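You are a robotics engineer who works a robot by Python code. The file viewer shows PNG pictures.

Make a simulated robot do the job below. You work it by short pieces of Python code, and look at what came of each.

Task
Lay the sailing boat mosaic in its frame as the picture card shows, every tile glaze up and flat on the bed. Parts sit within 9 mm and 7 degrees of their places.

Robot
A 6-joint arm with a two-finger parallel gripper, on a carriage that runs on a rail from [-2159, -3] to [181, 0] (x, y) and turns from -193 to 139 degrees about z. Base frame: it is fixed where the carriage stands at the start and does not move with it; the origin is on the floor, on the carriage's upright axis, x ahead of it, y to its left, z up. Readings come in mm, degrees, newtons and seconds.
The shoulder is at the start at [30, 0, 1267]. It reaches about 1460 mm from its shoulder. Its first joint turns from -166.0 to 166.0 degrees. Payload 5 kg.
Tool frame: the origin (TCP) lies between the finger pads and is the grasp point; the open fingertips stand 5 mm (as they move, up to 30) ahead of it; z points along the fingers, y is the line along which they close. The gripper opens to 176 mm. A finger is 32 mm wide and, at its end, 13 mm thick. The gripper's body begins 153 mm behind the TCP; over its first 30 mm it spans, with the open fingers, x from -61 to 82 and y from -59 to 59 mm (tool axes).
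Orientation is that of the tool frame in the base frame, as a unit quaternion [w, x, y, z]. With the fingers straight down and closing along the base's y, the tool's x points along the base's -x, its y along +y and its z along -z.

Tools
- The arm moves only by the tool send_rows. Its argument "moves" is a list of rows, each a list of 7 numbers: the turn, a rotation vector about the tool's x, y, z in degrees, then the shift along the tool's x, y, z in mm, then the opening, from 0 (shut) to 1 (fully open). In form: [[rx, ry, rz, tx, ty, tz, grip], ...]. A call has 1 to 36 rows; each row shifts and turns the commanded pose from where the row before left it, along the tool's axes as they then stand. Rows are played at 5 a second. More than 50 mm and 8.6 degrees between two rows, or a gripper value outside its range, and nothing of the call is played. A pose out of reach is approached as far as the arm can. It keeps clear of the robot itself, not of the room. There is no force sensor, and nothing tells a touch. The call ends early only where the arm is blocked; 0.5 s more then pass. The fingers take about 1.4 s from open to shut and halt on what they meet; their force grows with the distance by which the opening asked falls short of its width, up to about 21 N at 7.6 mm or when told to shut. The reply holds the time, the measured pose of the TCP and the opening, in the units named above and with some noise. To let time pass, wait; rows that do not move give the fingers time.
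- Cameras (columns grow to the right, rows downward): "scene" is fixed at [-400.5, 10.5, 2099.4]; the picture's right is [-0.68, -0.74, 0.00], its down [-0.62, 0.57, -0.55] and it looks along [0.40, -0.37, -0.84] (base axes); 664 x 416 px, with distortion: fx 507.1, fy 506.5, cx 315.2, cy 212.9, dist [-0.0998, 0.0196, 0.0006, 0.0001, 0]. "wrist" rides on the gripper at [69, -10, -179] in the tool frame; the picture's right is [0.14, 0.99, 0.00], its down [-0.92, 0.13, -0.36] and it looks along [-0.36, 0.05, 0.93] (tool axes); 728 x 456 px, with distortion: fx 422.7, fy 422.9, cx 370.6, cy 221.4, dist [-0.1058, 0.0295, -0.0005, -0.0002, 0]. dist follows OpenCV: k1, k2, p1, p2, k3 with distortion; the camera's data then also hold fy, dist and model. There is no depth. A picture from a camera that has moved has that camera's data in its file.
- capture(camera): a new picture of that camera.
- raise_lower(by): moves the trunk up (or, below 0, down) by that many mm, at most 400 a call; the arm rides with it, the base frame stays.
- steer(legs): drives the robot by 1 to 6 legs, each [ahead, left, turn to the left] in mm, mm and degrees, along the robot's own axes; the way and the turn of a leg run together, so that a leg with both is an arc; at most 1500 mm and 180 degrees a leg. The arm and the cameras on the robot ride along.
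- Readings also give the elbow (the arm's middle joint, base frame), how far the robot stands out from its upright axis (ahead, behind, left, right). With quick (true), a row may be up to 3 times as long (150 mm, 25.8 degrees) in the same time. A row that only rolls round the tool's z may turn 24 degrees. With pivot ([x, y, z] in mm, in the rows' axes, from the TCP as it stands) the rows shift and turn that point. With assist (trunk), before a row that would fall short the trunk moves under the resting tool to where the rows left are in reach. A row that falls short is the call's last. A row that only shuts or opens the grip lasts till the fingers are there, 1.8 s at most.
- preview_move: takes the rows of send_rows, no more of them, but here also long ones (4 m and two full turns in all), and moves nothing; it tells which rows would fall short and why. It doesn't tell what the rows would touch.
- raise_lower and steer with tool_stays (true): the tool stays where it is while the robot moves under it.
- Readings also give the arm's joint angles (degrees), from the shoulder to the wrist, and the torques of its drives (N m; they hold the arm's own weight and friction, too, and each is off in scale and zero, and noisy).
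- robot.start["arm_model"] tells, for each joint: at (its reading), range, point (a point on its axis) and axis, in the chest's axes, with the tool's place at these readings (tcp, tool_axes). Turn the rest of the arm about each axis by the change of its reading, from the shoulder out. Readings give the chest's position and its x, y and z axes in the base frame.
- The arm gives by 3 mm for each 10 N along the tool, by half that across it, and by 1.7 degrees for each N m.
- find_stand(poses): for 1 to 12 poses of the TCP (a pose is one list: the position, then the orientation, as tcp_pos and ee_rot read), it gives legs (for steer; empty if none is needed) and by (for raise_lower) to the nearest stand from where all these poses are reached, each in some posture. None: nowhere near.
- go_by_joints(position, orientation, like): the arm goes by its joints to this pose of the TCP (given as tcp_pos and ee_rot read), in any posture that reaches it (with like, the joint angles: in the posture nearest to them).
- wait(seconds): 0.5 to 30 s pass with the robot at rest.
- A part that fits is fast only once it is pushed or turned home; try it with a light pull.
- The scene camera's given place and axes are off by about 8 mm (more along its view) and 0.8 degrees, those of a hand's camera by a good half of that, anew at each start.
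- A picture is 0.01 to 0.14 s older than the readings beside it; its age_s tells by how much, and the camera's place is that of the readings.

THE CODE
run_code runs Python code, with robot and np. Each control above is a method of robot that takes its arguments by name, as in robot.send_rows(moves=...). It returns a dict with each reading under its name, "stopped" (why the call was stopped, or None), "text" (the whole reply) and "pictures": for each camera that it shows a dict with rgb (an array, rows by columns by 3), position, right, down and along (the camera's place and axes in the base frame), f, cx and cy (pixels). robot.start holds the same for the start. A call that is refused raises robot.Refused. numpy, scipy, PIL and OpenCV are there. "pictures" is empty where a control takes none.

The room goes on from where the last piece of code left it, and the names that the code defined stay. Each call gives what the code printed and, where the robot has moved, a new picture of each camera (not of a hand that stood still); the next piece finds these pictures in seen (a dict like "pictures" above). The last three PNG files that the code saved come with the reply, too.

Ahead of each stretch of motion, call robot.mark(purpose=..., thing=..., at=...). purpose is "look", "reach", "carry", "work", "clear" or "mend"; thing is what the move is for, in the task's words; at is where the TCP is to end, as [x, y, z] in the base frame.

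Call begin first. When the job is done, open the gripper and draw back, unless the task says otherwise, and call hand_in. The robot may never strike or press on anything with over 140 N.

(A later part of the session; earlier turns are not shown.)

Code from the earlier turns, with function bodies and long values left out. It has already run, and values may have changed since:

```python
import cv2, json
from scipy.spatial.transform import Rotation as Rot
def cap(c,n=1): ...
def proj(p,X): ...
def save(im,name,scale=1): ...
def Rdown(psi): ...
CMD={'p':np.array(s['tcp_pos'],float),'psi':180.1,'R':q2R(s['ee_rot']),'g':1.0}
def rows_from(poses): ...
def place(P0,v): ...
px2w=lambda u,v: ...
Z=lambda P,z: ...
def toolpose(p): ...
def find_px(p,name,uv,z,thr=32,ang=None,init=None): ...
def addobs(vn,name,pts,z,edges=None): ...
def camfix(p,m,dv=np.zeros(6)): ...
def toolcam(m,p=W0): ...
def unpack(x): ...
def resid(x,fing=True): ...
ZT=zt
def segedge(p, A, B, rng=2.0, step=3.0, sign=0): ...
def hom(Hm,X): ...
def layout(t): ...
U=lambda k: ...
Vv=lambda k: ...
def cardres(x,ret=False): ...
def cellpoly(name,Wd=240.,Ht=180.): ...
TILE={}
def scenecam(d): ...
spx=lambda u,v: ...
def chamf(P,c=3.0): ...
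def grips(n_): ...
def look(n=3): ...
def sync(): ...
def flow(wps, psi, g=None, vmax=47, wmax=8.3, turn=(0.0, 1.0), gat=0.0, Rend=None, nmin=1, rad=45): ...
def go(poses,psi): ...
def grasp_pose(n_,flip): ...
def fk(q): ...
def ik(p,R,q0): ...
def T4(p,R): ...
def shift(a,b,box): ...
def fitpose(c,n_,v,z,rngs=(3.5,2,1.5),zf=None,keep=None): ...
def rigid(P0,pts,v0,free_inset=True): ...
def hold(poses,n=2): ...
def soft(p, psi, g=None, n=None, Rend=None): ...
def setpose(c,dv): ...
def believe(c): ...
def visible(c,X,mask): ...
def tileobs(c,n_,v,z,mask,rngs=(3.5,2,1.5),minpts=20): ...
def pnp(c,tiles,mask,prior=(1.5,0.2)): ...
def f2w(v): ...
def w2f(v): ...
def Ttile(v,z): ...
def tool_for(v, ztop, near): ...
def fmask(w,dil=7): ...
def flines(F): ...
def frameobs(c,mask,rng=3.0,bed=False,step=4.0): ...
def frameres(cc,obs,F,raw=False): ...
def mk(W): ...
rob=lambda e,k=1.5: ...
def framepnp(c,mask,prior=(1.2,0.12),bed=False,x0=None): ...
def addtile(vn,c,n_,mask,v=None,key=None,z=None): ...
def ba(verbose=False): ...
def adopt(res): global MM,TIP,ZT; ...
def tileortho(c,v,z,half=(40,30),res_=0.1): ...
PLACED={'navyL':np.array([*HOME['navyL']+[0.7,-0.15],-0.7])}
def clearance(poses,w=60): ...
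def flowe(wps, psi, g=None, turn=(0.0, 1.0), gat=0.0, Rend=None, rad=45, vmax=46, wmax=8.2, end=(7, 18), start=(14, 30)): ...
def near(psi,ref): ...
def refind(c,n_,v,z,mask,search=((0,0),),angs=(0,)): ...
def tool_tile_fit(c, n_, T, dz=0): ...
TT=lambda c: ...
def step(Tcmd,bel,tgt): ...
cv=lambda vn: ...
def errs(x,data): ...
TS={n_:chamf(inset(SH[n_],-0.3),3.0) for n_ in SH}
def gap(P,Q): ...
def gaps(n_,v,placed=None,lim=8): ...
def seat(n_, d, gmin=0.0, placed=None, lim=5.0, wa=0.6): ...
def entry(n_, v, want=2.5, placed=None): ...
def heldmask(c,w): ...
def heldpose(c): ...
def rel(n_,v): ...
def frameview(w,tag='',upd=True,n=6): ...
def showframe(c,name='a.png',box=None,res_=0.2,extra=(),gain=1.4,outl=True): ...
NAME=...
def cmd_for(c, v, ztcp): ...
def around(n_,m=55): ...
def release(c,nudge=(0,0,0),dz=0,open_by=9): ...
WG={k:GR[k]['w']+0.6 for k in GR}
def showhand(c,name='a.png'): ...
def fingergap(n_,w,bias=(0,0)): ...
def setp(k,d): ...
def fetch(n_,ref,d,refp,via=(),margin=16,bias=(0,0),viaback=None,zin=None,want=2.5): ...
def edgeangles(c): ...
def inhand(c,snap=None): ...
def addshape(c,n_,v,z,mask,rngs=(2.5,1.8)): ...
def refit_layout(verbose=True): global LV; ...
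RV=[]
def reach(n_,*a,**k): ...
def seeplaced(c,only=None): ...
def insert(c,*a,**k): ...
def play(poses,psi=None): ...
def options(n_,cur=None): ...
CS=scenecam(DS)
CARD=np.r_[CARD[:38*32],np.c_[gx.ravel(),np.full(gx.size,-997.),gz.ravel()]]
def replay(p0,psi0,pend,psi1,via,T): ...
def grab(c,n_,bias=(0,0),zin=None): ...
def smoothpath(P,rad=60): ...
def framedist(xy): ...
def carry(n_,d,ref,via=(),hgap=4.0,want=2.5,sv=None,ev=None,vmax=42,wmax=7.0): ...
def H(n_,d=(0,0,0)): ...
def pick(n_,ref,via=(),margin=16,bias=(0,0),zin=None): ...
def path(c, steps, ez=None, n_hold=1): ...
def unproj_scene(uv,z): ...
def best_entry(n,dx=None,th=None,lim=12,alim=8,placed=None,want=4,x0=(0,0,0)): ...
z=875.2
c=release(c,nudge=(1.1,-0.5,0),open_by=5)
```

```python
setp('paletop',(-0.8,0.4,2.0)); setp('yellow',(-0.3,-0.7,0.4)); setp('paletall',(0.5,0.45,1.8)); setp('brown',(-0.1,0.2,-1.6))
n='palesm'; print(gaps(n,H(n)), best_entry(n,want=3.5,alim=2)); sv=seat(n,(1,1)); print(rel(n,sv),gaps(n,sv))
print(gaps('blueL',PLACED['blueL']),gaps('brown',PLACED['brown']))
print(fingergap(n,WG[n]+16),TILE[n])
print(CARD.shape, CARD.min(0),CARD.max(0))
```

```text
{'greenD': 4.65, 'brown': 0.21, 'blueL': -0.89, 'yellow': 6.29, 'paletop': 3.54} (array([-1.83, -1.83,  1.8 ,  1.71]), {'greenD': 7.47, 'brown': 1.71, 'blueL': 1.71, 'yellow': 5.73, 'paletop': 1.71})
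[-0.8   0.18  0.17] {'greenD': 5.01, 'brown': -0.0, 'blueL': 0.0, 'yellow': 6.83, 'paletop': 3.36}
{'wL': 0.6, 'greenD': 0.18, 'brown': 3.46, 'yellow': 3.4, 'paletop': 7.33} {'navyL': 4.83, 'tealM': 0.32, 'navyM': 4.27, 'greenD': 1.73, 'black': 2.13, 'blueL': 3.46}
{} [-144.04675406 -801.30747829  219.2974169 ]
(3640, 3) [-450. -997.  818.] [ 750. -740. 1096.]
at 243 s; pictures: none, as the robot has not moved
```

```python
print(gaps('palesm',H('palesm',(-9,-2.6,0))))
OFF0=np.array([-2.4,-0.8,-1.8]); OFFT=np.array([-1.0,-2.6,-1.2]); ZO=-1.2
c=pick('palesm',125,via=[(-90,-650)],zin=21.6)
c=carry('palesm',(1,1),266,via=[(-100,-640)],sv=H('palesm',(0.8,1.2,0)),ev=H('palesm',(-9,-2.6,0)))
showframe(c,'b.png',box=(-30,135,-85,50),res_=0.15)
```

```text
{'brown': 3.04, 'paletop': 3.02}
palesm psi 125.2 18 card clearance (np.float64(50.6), 'tip', 11)
t 246.7 cmd [-143.7 -790.6  876.4] meas [-142.0, -793.0, 876.9] rot err [ 0.    0.   -0.76] w 50.9 j [102.2, 40.5, 0.0, 96.0, 0.0, 43.5, -48.2]
   cam minus cmd [ 1.42 -3.98  1.37]
   palesm [-144.11 -801.34  219.07   -0.21] moved [-0.1 -0.  -0.2] 83 [0.26, -0.03, 0.01, -0.01] rms 0.12
    also bluetri [ 2.2 -0.3  0.1] 94
   finger room {}
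t 248.3 cmd [-145.2 -789.8  853.1] meas [-144.4, -793.5, 851.3] rot err [ 0.1  -0.05 -0.67] w 34.6 j [102.4, 41.8, 0.0, 96.8, -0.1, 41.3, -47.6]
   heights [851.9 851.9 851.3 853.2 853.1] -> top of tile 21.2 ahead of the TCP
   width 34.6 expected 35.1 fit [-0.15  0.5  -0.33] ins 0.05 81 [0.46, -0.02, 0.05, -0.04] rms 0.21 in hand [-6.5  -3.92 21.24]
   off flush 0.33 deg, off centre 0.20[-6.5  -3.92 21.24]
seat [0.8 1.2 0. ] {'greenD': 3.21, 'brown': -0.99, 'blueL': -1.64, 'yellow': 6.97, 'paletop': 4.98} entry [-9.  -2.6  0. ] {'brown': 3.04, 'paletop': 3.02}
30 psi 265.9 card clearance (np.float64(50.5), 'body', 0)
t 254.4 cmd [ 205.7 -554.7  883.4] meas [204.1, -552.6, 882.0] rot err [ 0.16 -0.17 -0.7 ] w 34.6 j [72.7, 26.5, 0.0, 126.9, 0.6, 26.8, -159.7]
palesm hover pose [ 202.27 -554.4   881.45] minus cmd [-3.45  0.25 -1.99] [ 0.07 -0.17  0.77] corr [-0.99  0.17 -1.79 -0.14 -0.05  0.22] sd [0.17 0.1  0.16] {'iL': 26, 'iR': 23, 'iN': 30, 'iF': 59, 'oL': 30, 'oR': 17, 'oN': 7, 'oF': 67}
   off flush 0.41 deg, off centre 0.24  in hand [-0.03 -0.09 -0.08  0.1 ] [0.59, 0.02, -0.02, -0.04] 81
  held [-9.98 -0.64  0.15] top 860.23 {'brown': 1.08, 'paletop': 5.2}
     tealM [2.3  0.21 0.14] was [1.8 0.1 0.2] ins 0.25 88 [0.01, None, 0.04, -0.01]
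     tealR [ 0.43  0.35 -0.32] was [-0.2  0.5 -0.1] ins 0.27 76 [-0.15, 0.14, -0.26, 0.41]
     greenL [-0.28  1.17 -0.16] was [-0.55  1.1   0.  ] ins 0.07 93 [-0.0, -0.06, 0.07, -0.1]
     blueL [-0.25  1.99  1.47] was [-0.8  2.2  1.8] ins 0.27 55 [0.02, None, 0.03, 0.0]
     yellow [-0.25 -1.09  0.56] was [-0.3 -0.7  0.4] ins 0.01 111 [-0.1, 0.1, -0.06, 0.12]
     blueR [ 1.46  1.54 -1.02] was [ 1.05  1.5  -0.9 ] ins 0.11 117 [-0.28, -0.1, 0.26, -0.05, 0.09]
     bluesm [-0.62  1.25 -0.15] was [-0.4  1.5  0. ] ins -0.03 86 [0.07, -0.07, 0.04, -0.15]
     cream [-0.56  0.54 -0.79] was [ 0.18  1.11 -0.65] ins -0.08 105 [-0.02, 0.01, -0.01, 0.02]
     paletall [0.62 0.45 1.93] was [0.5  0.45 1.8 ] ins -0.19 129 [-0.05, 0.04, -0.04, 0.04]
     paletop [-0.81  0.41  2.01] was [-0.8  0.4  2. ] ins -0.00 113 [0.05, -0.23, 0.05, -0.04]
at 254 s; pictures: scene, wrist, a.png, b.png
```

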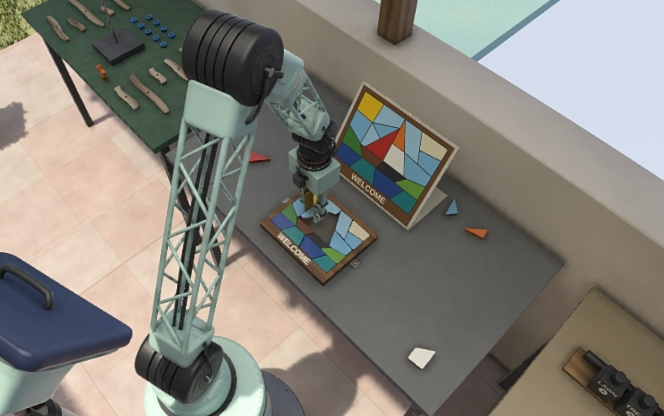

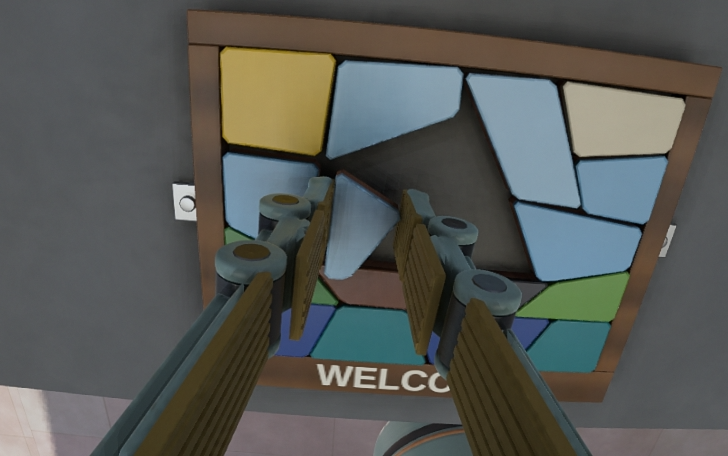

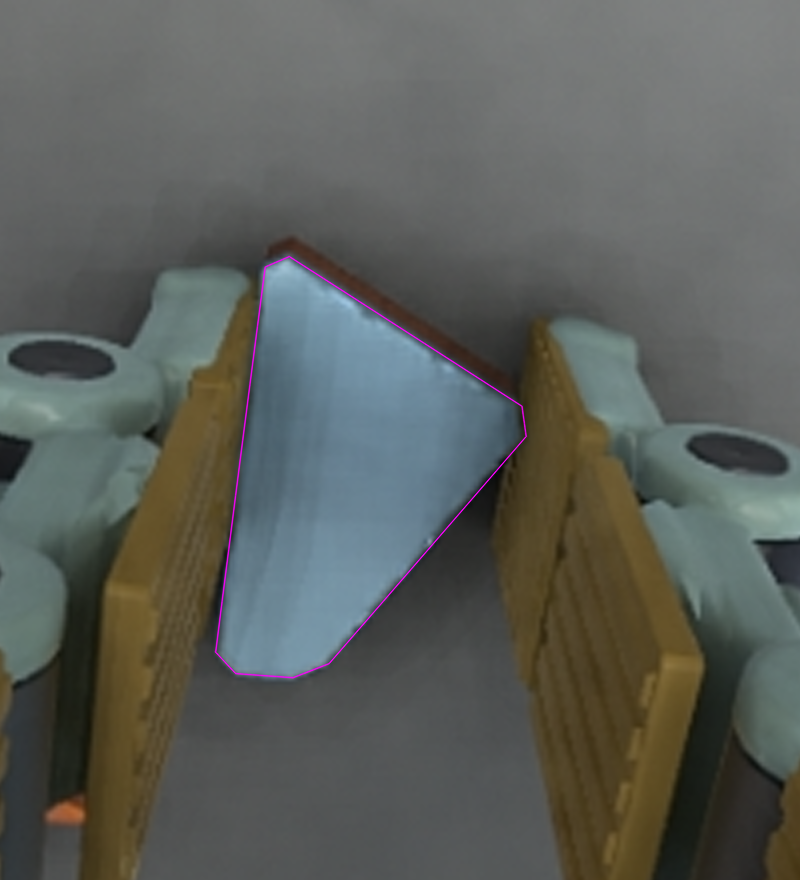

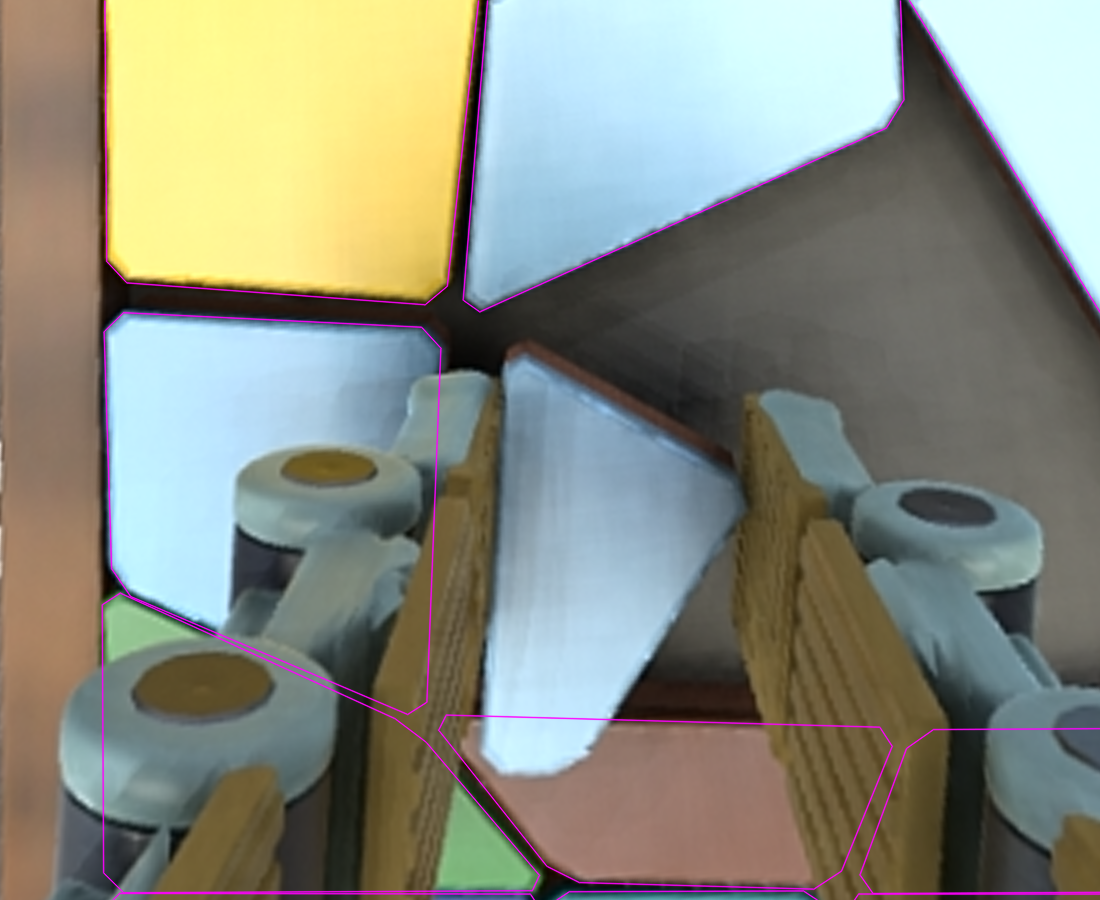

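```python
setp('cream',(-0.3,0.7,-0.8)); setp('bluesm',(-0.55,1.3,-0.1)); setp('blueR',(1.15,1.5,-1.0))
z=874.9
c=path(c,[((-9.3,-2.2,0),879.5),((-8.8,-2.6,0),876.5),((-7,-2.0,0),z+0.2),((-3.5,1.2,0),z),((0,1.8,0),z),((1.6,1.7,0),z),((1.3,1.2,0),z)],ez=-1.8)
showframe(c,'b.png',box=(-30,135,-85,50),res_=0.15)
```

```text
t 256.1 cmd [ 217.  -552.8  876.7] meas [215.0, -551.3, 875.9] rot err [ 0.16 -0.17 -0.85] w 34.6 j [71.6, 27.1, 0.0, 126.9, 0.6, 26.1, -158.6]
   torques [0.59, -47.4, -0.57, -20.4, 0.25, 0.77, 0.75]
palesm in pose [ 213.16 -552.58  875.03] minus cmd [-3.82  0.18 -1.67] [ 0.   -0.25  1.01] corr [-1.29  0.2  -1.09 -0.11 -0.05  0.18] sd [0.15 0.1  0.18] {'iL': 25, 'iR': 25, 'iN': 35, 'iF': 59, 'oL': 21, 'oR': 8, 'oN': 8, 'oF': 57}
   off flush 0.11 deg, off centre 0.22  in hand [-0.02  0.    0.3   0.14] [0.8, 0.06, 0.03, -0.06] 80 [-6.41 -3.87 21.24]
  held [0.92 1.13 0.54] top 853.81 {'greenD': 3.27, 'brown': -1.01, 'blueL': -1.51, 'yellow': 6.81, 'paletop': 5.16}
     navyL [1.36 0.47 0.01] was [ 0.65  0.45 -0.1 ] ins 0.59 48 [-0.14, -0.03, 0.02, None]
     tealM [2.21 0.35 0.13] was [1.8 0.1 0.2] ins 0.28 80 [-0.01, None, 0.02, -0.01]
     tealR [ 0.32  0.13 -0.37] was [-0.2  0.5 -0.1] ins 0.29 92 [-0.11, 0.16, -0.26, 0.35]
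     greenL [-0.31  0.95  0.11] was [-0.55  1.1   0.  ] ins 0.06 96 [0.02, -0.04, 0.02, -0.09]
     blueL [0.65 2.1  1.46] was [-0.8  2.2  1.8] ins 0.29 48 [-0.02, None, 0.02, 0.07]
     yellow [-0.35 -0.85  0.28] was [-0.3 -0.7  0.4] ins -0.09 102 [-0.17, 0.19, -0.1, 0.18]
     blueR [ 1.47  1.39 -1.04] was [ 1.15  1.5  -1.  ] ins 0.14 117 [-0.27, -0.08, 0.21, -0.05, 0.06]
     bluesm [-0.55  1.14 -0.04] was [-0.55  1.3  -0.1 ] ins -0.01 86 [0.06, -0.06, 0.04, -0.06]
     cream [-0.46  0.47 -0.71] was [-0.3  0.7 -0.8] ins -0.05 105 [0.01, -0.02, 0.0, 0.0]
     paletall [0.63 0.45 1.97] was [0.5  0.45 1.8 ] ins -0.17 129 [-0.07, 0.05, -0.05, 0.04]
     paletop [-0.87  0.49  2.2 ] was [-0.8  0.4  2. ] ins 0.02 112 [0.03, -0.21, 0.06, -0.04]
at 256 s; pictures: scene, wrist, b.png
```

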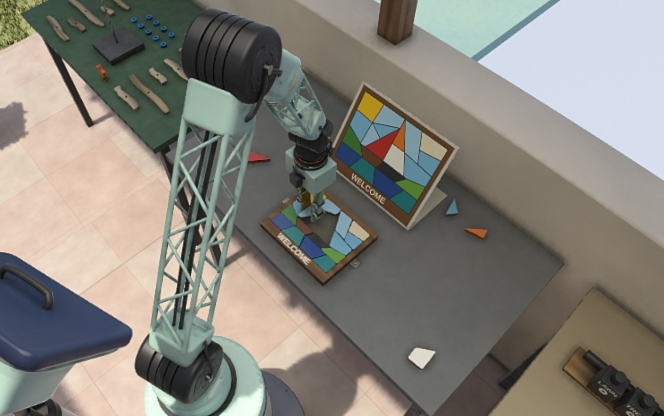

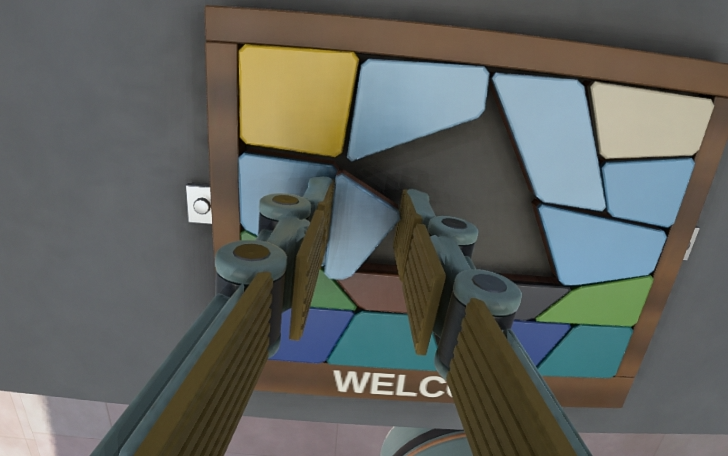

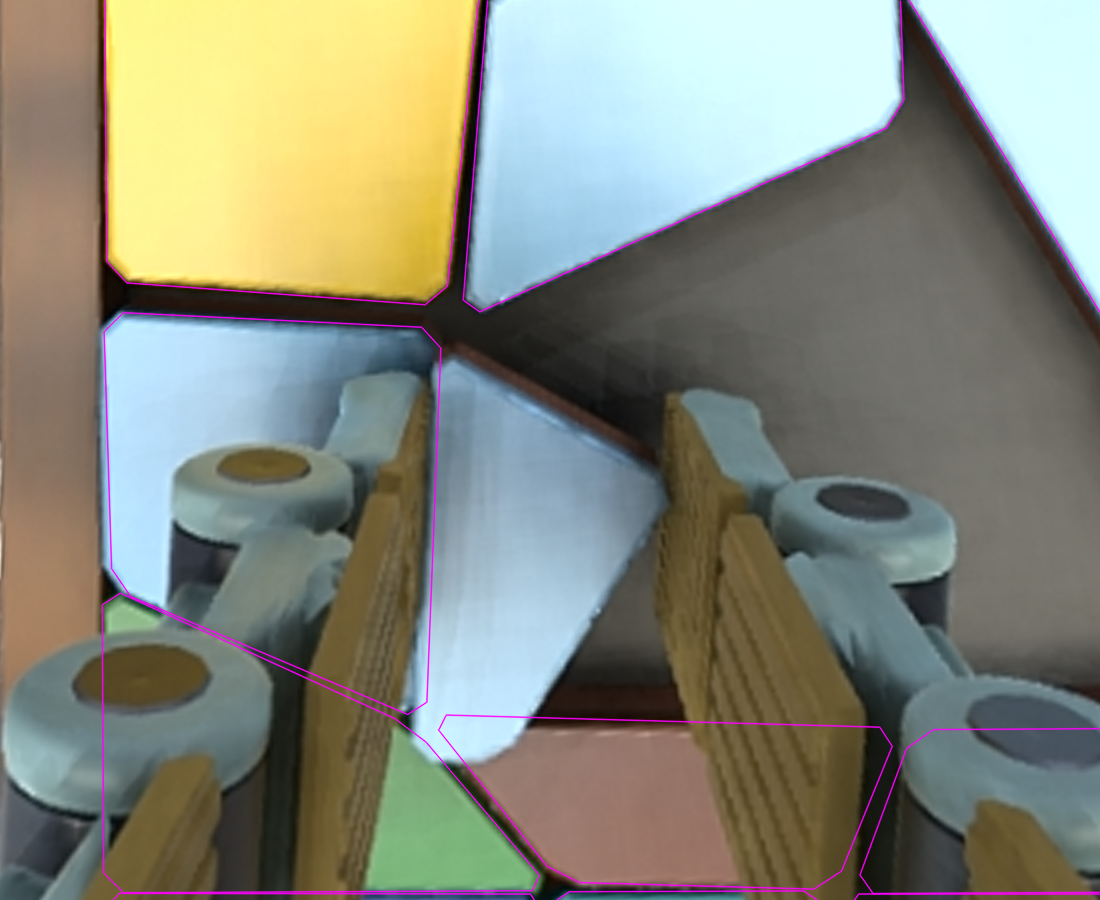

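```python
setp('blueL',(0.2,1.9,1.0)); setp('brown',(-0.1,0.8,-0.6))
c=release(c,open_by=5)
showframe(c,'b.png',box=(-30,135,-85,50),res_=0.15); print(CMD['psi'],TILE['bluetri'],TILE['orange'])
```

```text
t 257.1 cmd [ 217.  -552.8  876.7] meas [214.7, -551.4, 875.8] rot err [-0.01 -0.16 -0.69] w 39.3 j [71.5, 27.1, 0.0, 127.0, 0.1, 26.0, -158.1]
palesm let go pose [ 212.94 -552.68  874.85] minus cmd [-4.04  0.08 -1.85] [-0.15 -0.06  0.96] corr [-1.83  0.47 -1.24 -0.14 -0.05  0.21] sd [0.14 0.1  0.17] {'iL': 24, 'iR': 23, 'iN': 37, 'iF': 59, 'oL': 21, 'oR': 8, 'oN': 9, 'oF': 58}
  lies [0.22 0.93 1.2 ] ins 0.29 79 [0.43, -0.0, 0.04, -0.04] rms 0.19 {'greenD': 3.94, 'brown': 0.25, 'blueL': 0.75, 'yellow': 6.93, 'paletop': 4.89}
     navyL [ 1.31  0.3  -0.07] was [ 0.65  0.45 -0.1 ] ins 0.69 53 [-0.01, -0.03, -0.0, None]
     tealM [2.38 0.41 0.17] was [1.8 0.1 0.2] ins 0.39 83 [0.02, None, 0.01, -0.04]
     tealR [ 0.41  0.28 -0.42] was [-0.2  0.5 -0.1] ins 0.26 85 [-0.16, 0.16, -0.24, 0.36]
     greenL [-0.29  1.07 -0.01] was [-0.55  1.1   0.  ] ins 0.06 96 [-0.0, -0.0, 0.01, -0.07]
     brown [-0.07  0.99  1.42] was [-0.1  0.8 -0.6] ins 0.16 54 [-0.08, None, -0.02, 0.0]
     blueL [0.07 2.08 1.43] was [0.2 1.9 1. ] ins 0.14 52 [None, -0.03, 0.05, 0.04]
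     yellow [-0.37 -0.92  0.34] was [-0.3 -0.7  0.4] ins -0.07 101 [-0.13, 0.17, -0.08, 0.2]
     blueR [ 1.48  1.48 -1.02] was [ 1.15  1.5  -1.  ] ins 0.13 117 [-0.28, -0.08, 0.22, -0.05, 0.07]
     bluesm [-0.59  1.23 -0.1 ] was [-0.55  1.3  -0.1 ] ins -0.02 86 [0.1, -0.07, 0.02, -0.16]
     cream [-0.49  0.53 -0.76] was [-0.3  0.7 -0.8] ins -0.07 105 [-0.0, 0.03, -0.0, 0.02]
     paletall [0.62 0.48 1.91] was [0.5  0.45 1.8 ] ins -0.18 129 [-0.07, 0.05, -0.03, 0.05]
     paletop [-0.84  0.48  2.13] was [-0.8  0.4  2. ] ins 0.01 113 [0.03, -0.19, 0.05, -0.03]
     palesm [0.22 0.92 1.2 ] was [0.22 0.93 1.2 ] ins 0.29 79 [0.43, -0.0, 0.04, -0.04]
265.74967324828094 [ -60.90083196 -892.81627683   81.84741497] [-170.83333299 -883.13955179  103.66130577]
at 257 s; pictures: scene, wrist, b.png
```

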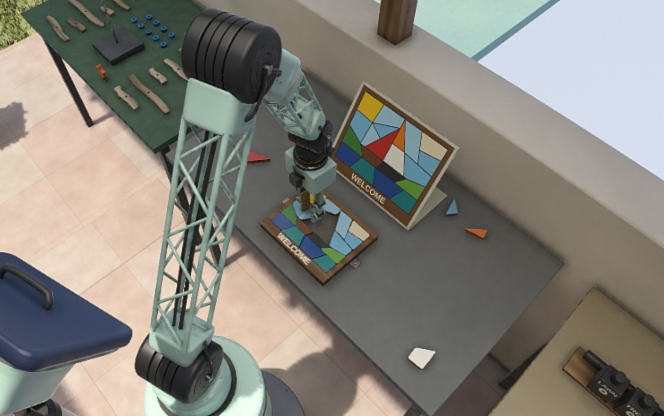

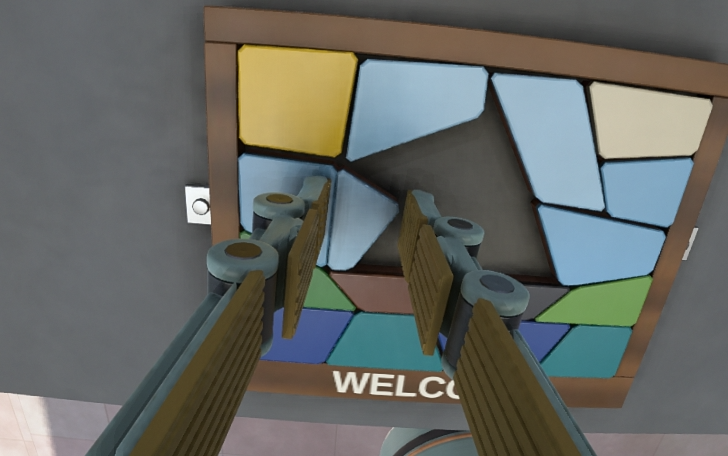

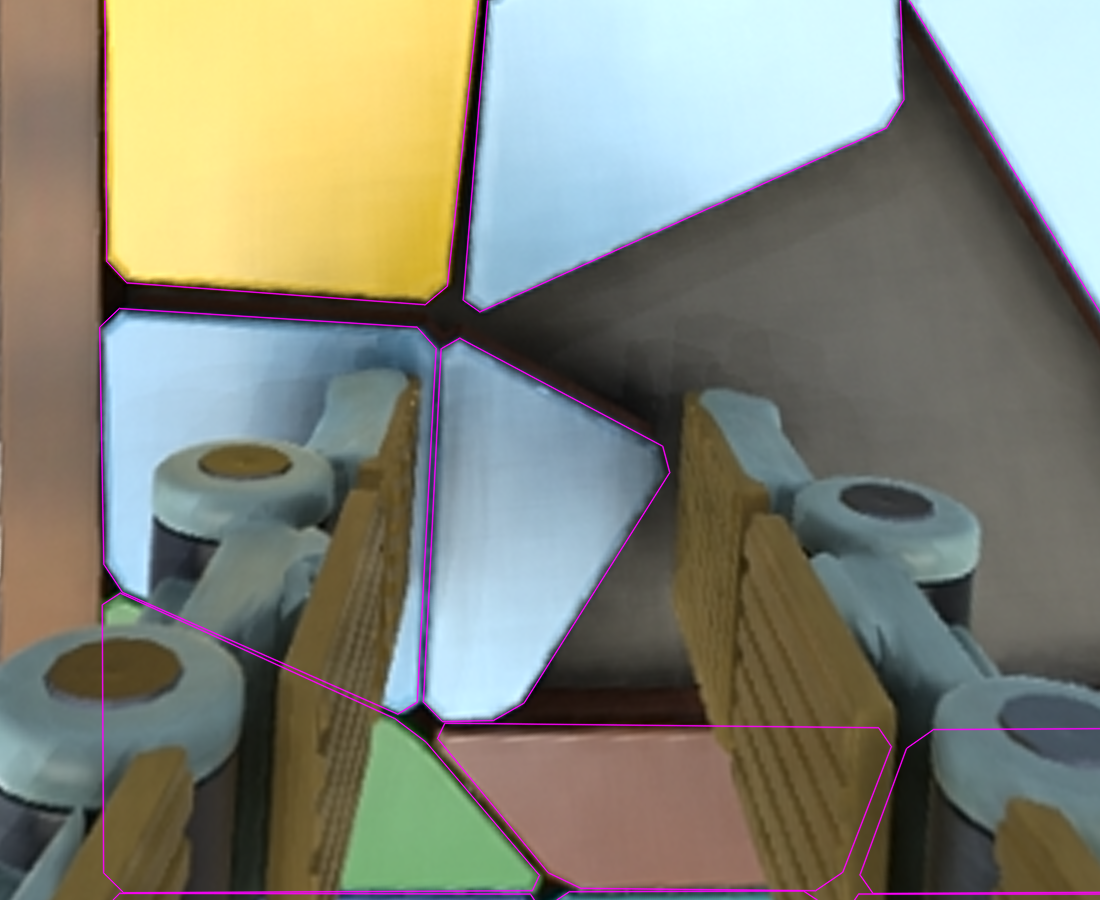

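```python
setp('brown',(-0.1,1.0,0.3))
S=dict(CS,rgb=cap('scene',8)['rgb']); k=3
im=cv2.resize(np.clip(S['rgb']*1.25,0,255).astype(np.uint8),None,fx=k,fy=k,interpolation=cv2.INTER_CUBIC)
def draw(im,cam,P,col,k=1,closed=True):
    uv=(proj(cam,np.array(P,float))+0.5)*k-0.5; cv2.polylines(im,[np.int32(uv*16)],closed,col,1,cv2.LINE_AA,4)
draw(im,S,[(-22,-740,818),(-22,-887,1091),(343,-887,1091),(343,-740,818)],(255,0,255),k)
for zz in (-153,-200,-240,-290):
    draw(im,S,np.array([(-61,-62,zz),(100,-62,zz),(100,62,zz),(-61,62,zz)])@c['R'].T+c['t'],(255,255,0),k)
save(im[150:800,750:1550],'a.png')
cc=RV[-1][1]; im=np.ascontiguousarray(np.clip(cc['rgb']*1.3,0,255).astype(np.uint8))
u=np.linspace(0,0.45,10)[:,None]; draw(im,cc,np.array([-22,-740,818])+u*np.array([0,-147,273]),(255,0,255),closed=False)
draw(im,cc,[(-22,y,822) for y in np.linspace(-740,-935,10)],(0,255,0),closed=False)
draw(im,cc,Z(place(TS['bluetri'],TILE['bluetri']),ZT),(255,0,0)); save(im,'b.png')
xy,psi=grasp_pose('bluetri',0); psi=near(psi,104); print(xy,psi)
def Rlean(psi,a): return Rdown(psi)@Rot.from_rotvec([np.radians(a),0,0]).as_matrix()
for a in (-12,-10,-8,-6,0,6,8,10,12):
    R=Rlean(psi,a); tip=np.r_[xy,824.0]; p=tip-R[:,2]*31
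    print(a,R[:,2].round(2),p.round(1),clearance([(p,R,0)],42))
for dx in (20,25,30,35,40,45): print(dx,clearance([(np.r_[xy-[dx,0],852.5],Rdown(psi),0)],42))
```

```text
[ -66.1115121  -891.03939401] 104.1774149729905
-12 [ 0.2   0.05 -0.98] [ -72.4 -892.6  854.3] (np.float64(17.8), 'body', 0)
-10 [ 0.17  0.04 -0.98] [ -71.3 -892.4  854.5] (np.float64(19.9), 'body', 0)
-8 [ 0.13  0.03 -0.99] [ -70.3 -892.1  854.7] (np.float64(17.9), 'body', 0)
-6 [ 0.1   0.03 -0.99] [ -69.3 -891.8  854.8] (np.float64(9.4), 'body', 0)
0 [ 0.  0. -1.] [ -66.1 -891.   855. ] (np.float64(0.0), 'body', 0)
6 [-0.1  -0.03 -0.99] [ -63.  -890.2  854.8] (np.float64(0.0), 'body', 0)
8 [-0.13 -0.03 -0.99] [ -61.9 -890.   854.7] (np.float64(0.0), 'body', 0)
10 [-0.17 -0.04 -0.98] [ -60.9 -889.7  854.5] (np.float64(0.0), 'body', 0)
12 [-0.2  -0.05 -0.98] [ -59.9 -889.5  854.3] (np.float64(0.0), 'body', 0)
20 (np.float64(1.1), 'body', 0)
25 (np.float64(6.0), 'body', 0)
30 (np.float64(10.8), 'body', 0)
35 (np.float64(15.7), 'body', 0)
40 (np.float64(20.5), 'body', 0)
45 (np.float64(25.4), 'body', 0)
at 257 s; pictures: a.png, b.png
```

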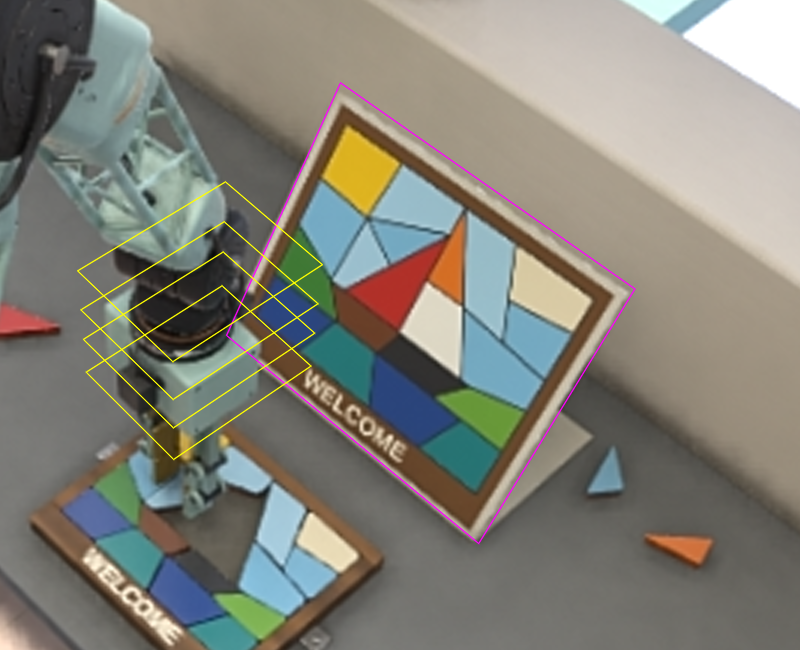

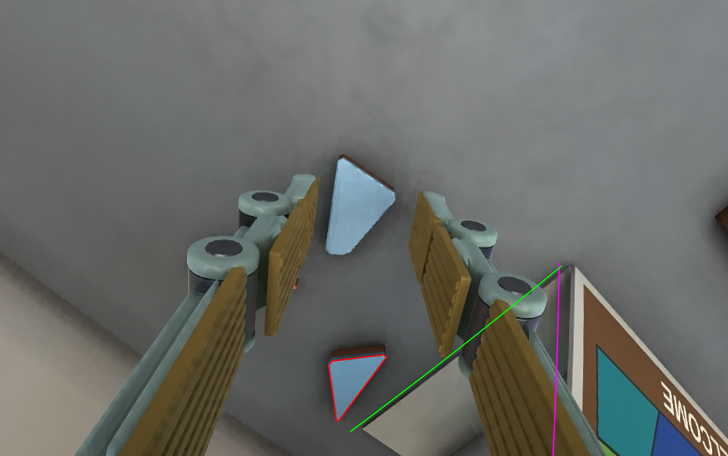

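```python
def dense(ps,k=4):
    out=[]; prev=(CMD['p'],CMD['R'],0)
    for q in ps:
        rv=Rot.from_matrix(prev[1].T@q[1]).as_rotvec()
        out+=[(prev[0]+(q[0]-prev[0])*u,prev[1]@Rot.from_rotvec(rv*u).as_matrix(),0) for u in np.arange(1,k+1)/k]; prev=q
    return out
n='bluetri'; TILE[n]=np.array([-61.5,-892.7,81.9]); xy,psi=grasp_pose(n,0); psi=near(psi,104)-0.5
Rl=Rlean(psi,-8.5); tip=np.r_[xy-[1.5,0],825.0]; OFFT=np.array([0.8,-3.5,0.0])
p=tip-Rl[:,2]*(31+22)-OFFT; print(p)
ps=flowe([(*CMD['p'][:2],906),(-70,-630,902),(-135,-770,902),(-105,-880,898),p+[-1,0,4]],psi,g=43/176,gat=0.15,turn=(0.1,0.9),end=(10,24),Rend=Rl)
ps+=[(p+[0,0,z],Rl,43/176) for z in (0.7,0)]
d=dense(ps); print(len(ps),clearance(d,43),[clearance([q],43)[0] for q in ps[-14:]])
print(robot.preview_move(moves=rows_from(ps))['text'][:300])
```

```text
[ -76.6223537  -889.28725114  877.41784076]
25 (np.float64(19.7), 'fing', 96) [np.float64(73.1), np.float64(61.8), np.float64(57.5), np.float64(63.1), np.float64(60.2), np.float64(51.6), np.float64(47.5), np.float64(35.4), np.float64(30.1), np.float64(34.7), np.float64(26.1), np.float64(20.1), np.float64(19.7), np.float64(19.8)]
every row is in reach
at 257 s; pictures: scene, wrist
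```

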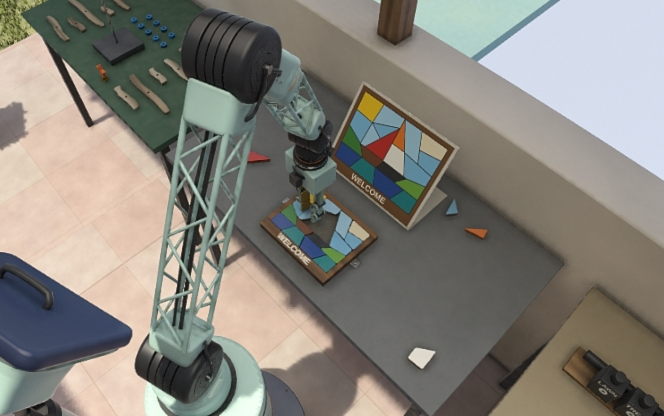

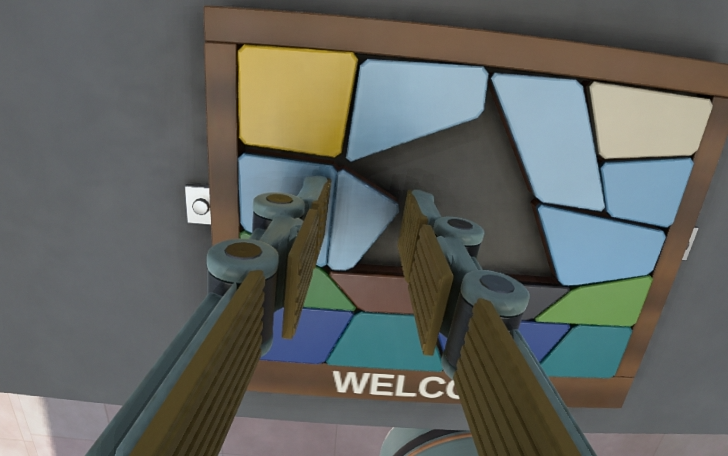

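```python
robot.mark(purpose='reach',thing=NAME['bluetri'],at=[float(xy[0])-6,float(xy[1]),855.0])
r=play(ps,psi); c=look(5); c['w']=r['grip_width']; m_=fmask(c['w'],dil=3); print('cam minus cmd',(c['t']-CMD['p']).round(2),np.degrees(Rot.from_matrix(c['R']@CMD['R'].T).as_rotvec()).round(2))
f=refind(c,n,TILE[n],ZT,m_,search=((0,0),(3,0),(-3,0),(0,3),(0,-3))); print(f[0].round(2),len(f[1]),f[2],f[3])
fo=refind(c,'orange',TILE['orange'],ZT,m_,search=((0,0),(3,0),(-3,0),(0,3),(0,-3))); print(fo and (fo[0].round(2),len(fo[1]),fo[2],fo[3]))
im=np.ascontiguousarray(np.clip(c['rgb']*1.3,0,255).astype(np.uint8))
draw(im,c,np.array([-22,-740,818])+u*np.array([0,-147,273]),(255,0,255),closed=False)
draw(im,c,[(-22,y,822) for y in np.linspace(-740,-935,10)],(0,255,0),closed=False)
draw(im,c,Z(place(TS[n],f[0][:3]),ZT),(255,0,0)); save(im,'b.png')
```

```text
t 262.4 cmd [ -76.6 -889.3  877.4] meas [-73.3, -890.2, 876.6] rot err [-0.08  0.08 -0.69] w 43.3 j [99.6, 48.1, 0.0, 79.2, 9.4, 56.5, -29.4]
cam minus cmd [ 2.26 -1.71  0.58] [ 0.05 -0.11  0.61]
[ -61.81 -891.63   81.88   -0.3 ] 94 [0.01, -0.01, 0.02] 0.11027500408888376
(array([-170.38, -881.67,  103.65,   -0.37]), 92, [0.01, -0.01, -0.02], np.float64(0.08899434150332797))
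at 262 s; pictures: scene, wrist, b.png
```

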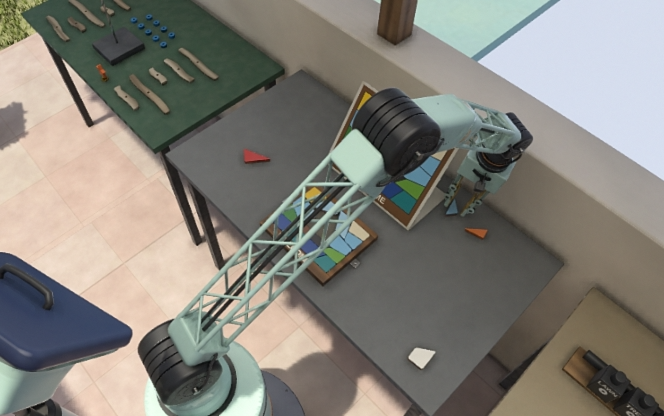

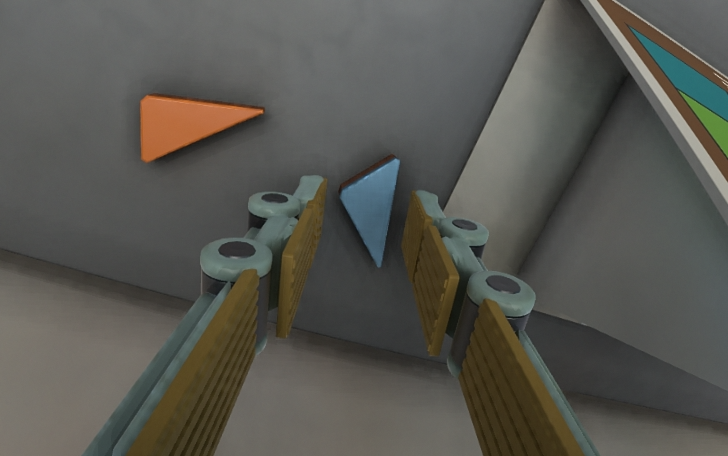

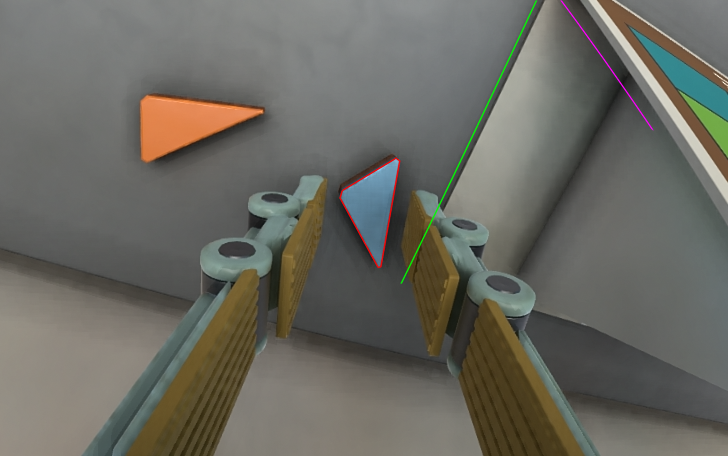

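```python
TILE[n]=f[0][:3].copy(); TILE['orange']=fo[0][:3].copy(); xy,psi=grasp_pose(n,0); psi=near(psi,104)-0.6
e=np.array([1.9,-2.2,0.0]); ps=[]; g=43/176
def tp(dx,a,up=0):
    R=Rlean(psi,-a); tip=np.r_[xy+[dx,0],max(820.3+34.5*np.sin(np.radians(a)),821.4)]; return (tip-R[:,2]*(31+up)-e,R,g)
ps=[tp(-1.2,8.5,17),tp(-1.2,8.3,8),tp(-1.4,8.1,1.5),tp(-3.5,7.7),tp(-8,6.8),tp(-15,5.3),tp(-23,3.6),tp(-31,1.9),tp(-37,0.6),tp(-40,0)]
ps=hold(ps,1); act=[(q+e,R,g) for q,R,g in ps]; print(clearance(dense(act),43),[clearance([q],43)[0] for q in act]); assert clearance(dense(act),43)[0]>15
robot.mark(purpose='work',thing=NAME[n],at=[*map(float,ps[-1][0]+e)])
r=play(ps,psi); c=look(5); c['w']=r['grip_width']; m_=fmask(c['w'],dil=3); print('cam minus cmd',(c['t']-CMD['p']).round(2))
v0=TILE[n]+[-32.5,1,0]
f=refind(c,n,v0,ZT,m_,search=((0,0),(3,0),(-3,0),(0,3),(0,-3))); print(f[0].round(2),len(f[1]),f[2],f[3])
im=np.ascontiguousarray(np.clip(c['rgb']*1.3,0,255).astype(np.uint8)); draw(im,c,Z(place(TS[n],f[0][:3]),ZT),(255,0,0)); save(im,'b.png')
```

```text
(np.float64(19.1), 'fing', 7) [np.float64(19.6), np.float64(19.1), np.float64(19.4), np.float64(20.1), np.float64(21.4), np.float64(21.5), np.float64(21.5), np.float64(21.5), np.float64(21.2), np.float64(21.3), np.float64(21.3)]
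t 264.9 cmd [-108.9 -887.7  852.4] meas [-106.5, -888.7, 851.9] rot err [-0.05 -0.25 -0.93] w 43.3 j [98.8, 47.9, 0.0, 82.8, 0.3, 49.2, -23.4]
cam minus cmd [ 1.41 -3.09  0.01]
[ -94.11 -897.19   82.23   -0.25] 71 [0.03, 0.03, -0.01] 0.10354148203224833
at 265 s; pictures: scene, wrist, b.png
```

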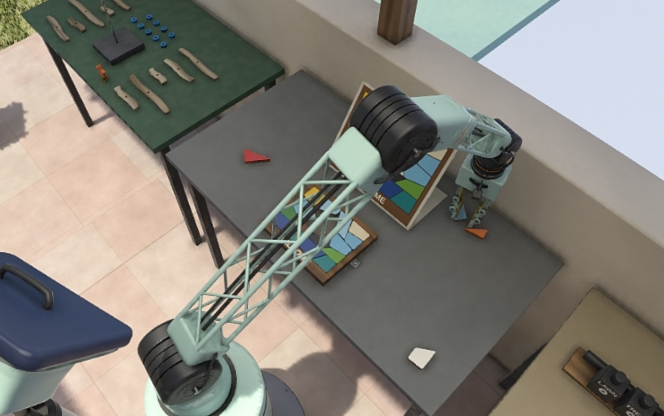

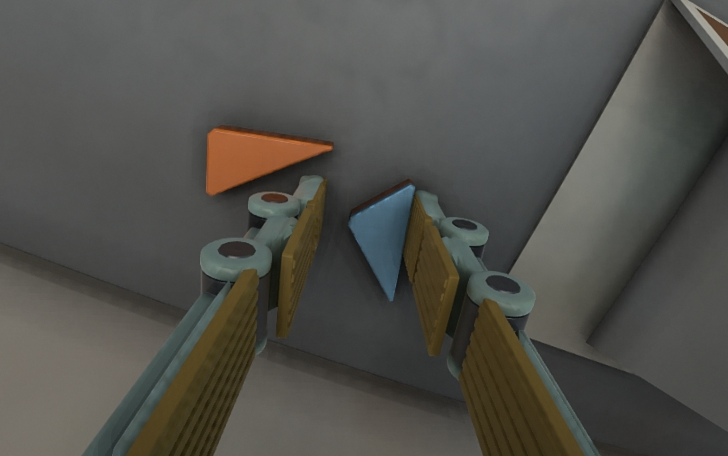

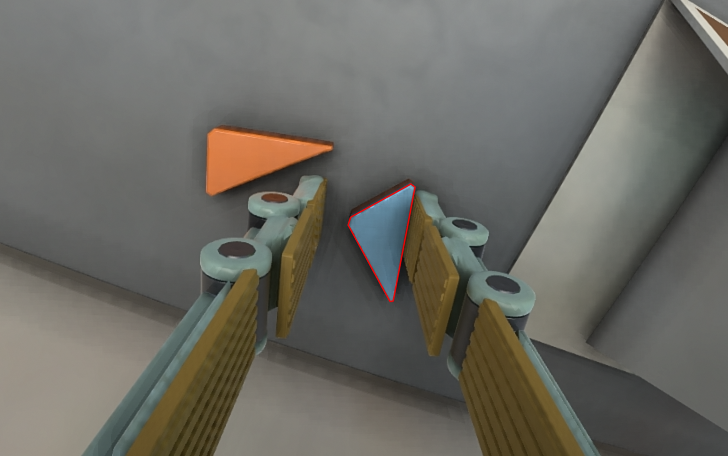

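```python
TILE[n]=f[0][:3].copy(); c['seen']={}
fo=refind(c,'orange',TILE['orange'],ZT,m_,search=((0,0),(2,0),(0,2))); print(fo[0].round(2)); TILE['orange']=0.5*(TILE['orange']+fo[0][:3]); c['seen']={'orange':TILE['orange']}
xy,psi=grasp_pose(n,0); ey=c['R'][:2,1]; off=float((c['t'][:2]-xy)@ey); print('across',off,'along',float((c['t'][:2]-xy)@c['R'][:2,0]))
OFFT=np.array([1.4,-3.0,0]); ZO=-0.2; OPSI=0.7
robot.mark(purpose='reach',thing=NAME[n],at=[*map(float,xy+off*ey),852.3])
c=grab(c,n,bias=off*ey,zin=21.3); showhand(c); assert abs(c['w']-WG[n])<2; inhand(c)
print(gaps(n,H(n)),gaps(n,H(n,(-9,0.7,0))))
OFF0=np.array([-2.6,-0.6,-1.8]); OPSI=0.65
c=carry(n,(1,0),22,via=[(-112,-780),(-90,-650)],sv=H(n,(1.0,0.2,0)),ev=H(n,(-9,0.7,0)))
showframe(c,'b.png',box=(-30,135,-105,30),res_=0.15)
```

```text
[-170.84 -883.44  103.66   -0.32]
across -6.753085346637302 along 6.579661858855467
t 267.0 cmd [-107.3 -894.1  852.5] meas [-105.2, -896.5, 849.5] rot err [-0.05 -0.25 -0.68] w 29.7 j [98.7, 48.4, 0.0, 81.5, 0.2, 50.0, -23.2]
   heights [852.3 852.3 849.5 851.1 851.1] -> top of tile 20.2 ahead of the TCP
   width 29.7 expected 29.8 fit [-0.44  0.72  0.17] ins -0.09 91 [0.03, 0.0, 0.0] rms 0.21 in hand [-2.2   4.37 20.22]
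Traceback (most recent call last):
  File "code115", line 6, in <module>
    c=grab(c,n,bias=off*ey,zin=21.3); showhand(c); assert abs(c['w']-WG[n])<2; inhand(c)
                                      ~~~~~~~~^^^
  File "code46", line 42, in showhand
    draw(dict(tc,rgb=c['rgb']*1.3),[P],name,4,(270,110,470,330))
    ~~~~^^^^^^^^^^^^^^^^^^^^^^^^^^^^^^^^^^^^^^^^^^^^^^^^^^^^^^^^
  File "code111", line 5, in draw
    uv=(proj(cam,np.array(P,float))+0.5)*k-0.5; cv2.polylines(im,[np.int32(uv*16)],closed,col,1,cv2.LINE_AA,4)
                 ~~~~~~~~^^^^^^^^^
ValueError: could not convert string to float: 'a.png'
at 267 s; pictures: scene, wrist
```

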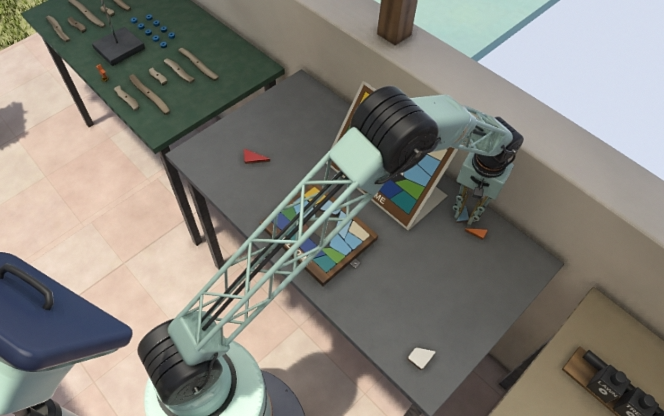

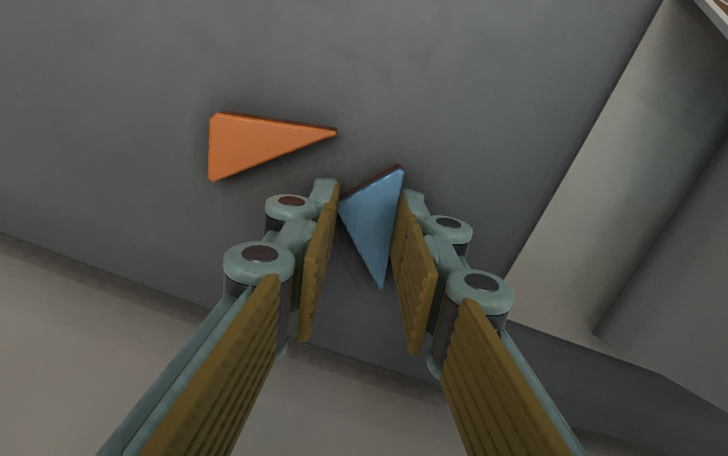

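```python
drawl=draw
def draw(cam,polys,name,k=1,box=None):
    im=np.clip(cam['rgb'],0,255).astype(np.uint8); x0,y0,x1,y1=box or (0,0,im.shape[1],im.shape[0])
    im=np.ascontiguousarray(cv2.resize(im[y0:y1,x0:x1],None,fx=k,fy=k,interpolation=cv2.INTER_CUBIC))
    for P in polys: cv2.polylines(im,[np.int32(((proj(cam,np.array(P,float))-[x0,y0]+0.5)*k-0.5)*16)],True,(255,0,255),1,cv2.LINE_AA,4)
    save(im,name)
showhand(c); assert abs(c['w']-WG[n])<2; inhand(c)
print(gaps(n,H(n)),gaps(n,H(n,(-9,0.7,0))))
OFF0=np.array([-2.6,-0.6,-1.8]); OPSI=0.65
c=carry(n,(1,0),22,via=[(-112,-780),(-90,-650)],sv=H(n,(1.0,0.2,0)),ev=H(n,(-9,0.7,0)))
showframe(c,'b.png',box=(-30,135,-105,30),res_=0.15)
```

```text
off flush -0.17 deg, off centre -0.25{'blueL': 6.04, 'yellow': 4.82, 'paletop': -0.99, 'palesm': 1.65} {'paletall': 7.99, 'paletop': 3.32, 'palesm': 5.43}
seat [1.  0.2 0. ] {'blueL': 5.16, 'yellow': 4.33, 'paletop': -1.18, 'palesm': 1.0} entry [-9.   0.7  0. ] {'paletall': 7.99, 'paletop': 3.32, 'palesm': 5.43}
22 psi 21.7 card clearance (np.float64(19.8), 'body', 3)
t 271.6 cmd [ 186.5 -575.2  882.4] meas [183.6, -574.8, 881.6] rot err [ 0.23  0.04 -0.69] w 29.7 j [75.0, 27.3, 0.0, 125.2, 0.1, 27.6, 82.5]
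bluetri hover pose [ 182.89 -574.9   880.54] minus cmd [-3.59  0.35 -1.87] [0.14 0.01 0.83] corr [-0.45  0.82 -0.71 -0.04 -0.05  0.1 ] sd [0.12 0.15 0.14] {'iL': 21, 'iR': 11, 'iN': 47, 'iF': 26, 'oL': 19, 'oR': 13, 'oN': 28, 'oF': 43}
   off flush 0.26 deg, off centre -0.31  in hand [ 0.38  0.24 -0.44 -0.03] [0.11, -0.08, 0.02] 92
  held [-10.48   1.59  -0.26] top 860.32 {'paletall': 7.18, 'paletop': 4.61, 'palesm': 5.39}
     tealM [2.47 0.34 0.19] was [1.8 0.1 0.2] ins 0.46 108 [-0.04, 0.11, -0.25, 0.17]
     tealR [ 0.15  0.61 -0.12] was [-0.2  0.5 -0.1] ins 0.48 93 [-0.1, 0.18, -0.25, 0.32]
     navyM [ 0.65  0.4  -0.37] was [0.7 0.5 0. ] ins 0.51 123 [-0.39, 0.23, -0.05, 0.25]
     greenD [0.03 1.4  0.33] was [0.1 1.2 0.3] ins 0.41 63 [0.03, 0.0, -0.04, None]
     greenL [-0.39  1.49 -0.18] was [-0.55  1.1   0.  ] ins 0.09 86 [-0.0, -0.0, 0.02, -0.11]
     black [-1.8   1.03  0.21] was [-1.45  1.25  0.3 ] ins 0.81 94 [0.12, -0.33, 0.04, -0.36]
     brown [0.28 1.19 0.9 ] was [-0.1  1.   0.3] ins 0.48 84 [-0.07, 0.07, 0.01, 0.09]
     blueL [0.2  1.96 1.18] was [0.2 1.9 1. ] ins 0.04 108 [-0.09, 0.06, -0.07, 0.14]
     yellow [-0.1  -1.03  0.34] was [-0.3 -0.7  0.4] ins -0.04 111 [-0.16, 0.1, -0.11, 0.13]
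     cream [-0.35  0.78 -0.86] was [-0.3  0.7 -0.8] ins -0.10 105 [-0.02, 0.05, -0.03, 0.02]
     paletall [0.66 0.82 1.79] was [0.5  0.45 1.8 ] ins -0.30 55 [None, -0.0, -0.01, 0.02]
     paletop [-0.6   0.19  2.16] was [-0.8  0.4  2. ] ins 0.09 46 [-0.07, None, 0.02, -0.01]
     palesm [0.62 1.14 1.35] was [0.22 0.93 1.2 ] ins 0.19 80 [0.09, -0.01, 0.02, -0.01]
at 272 s; pictures: scene, wrist, a.png, b.png
```

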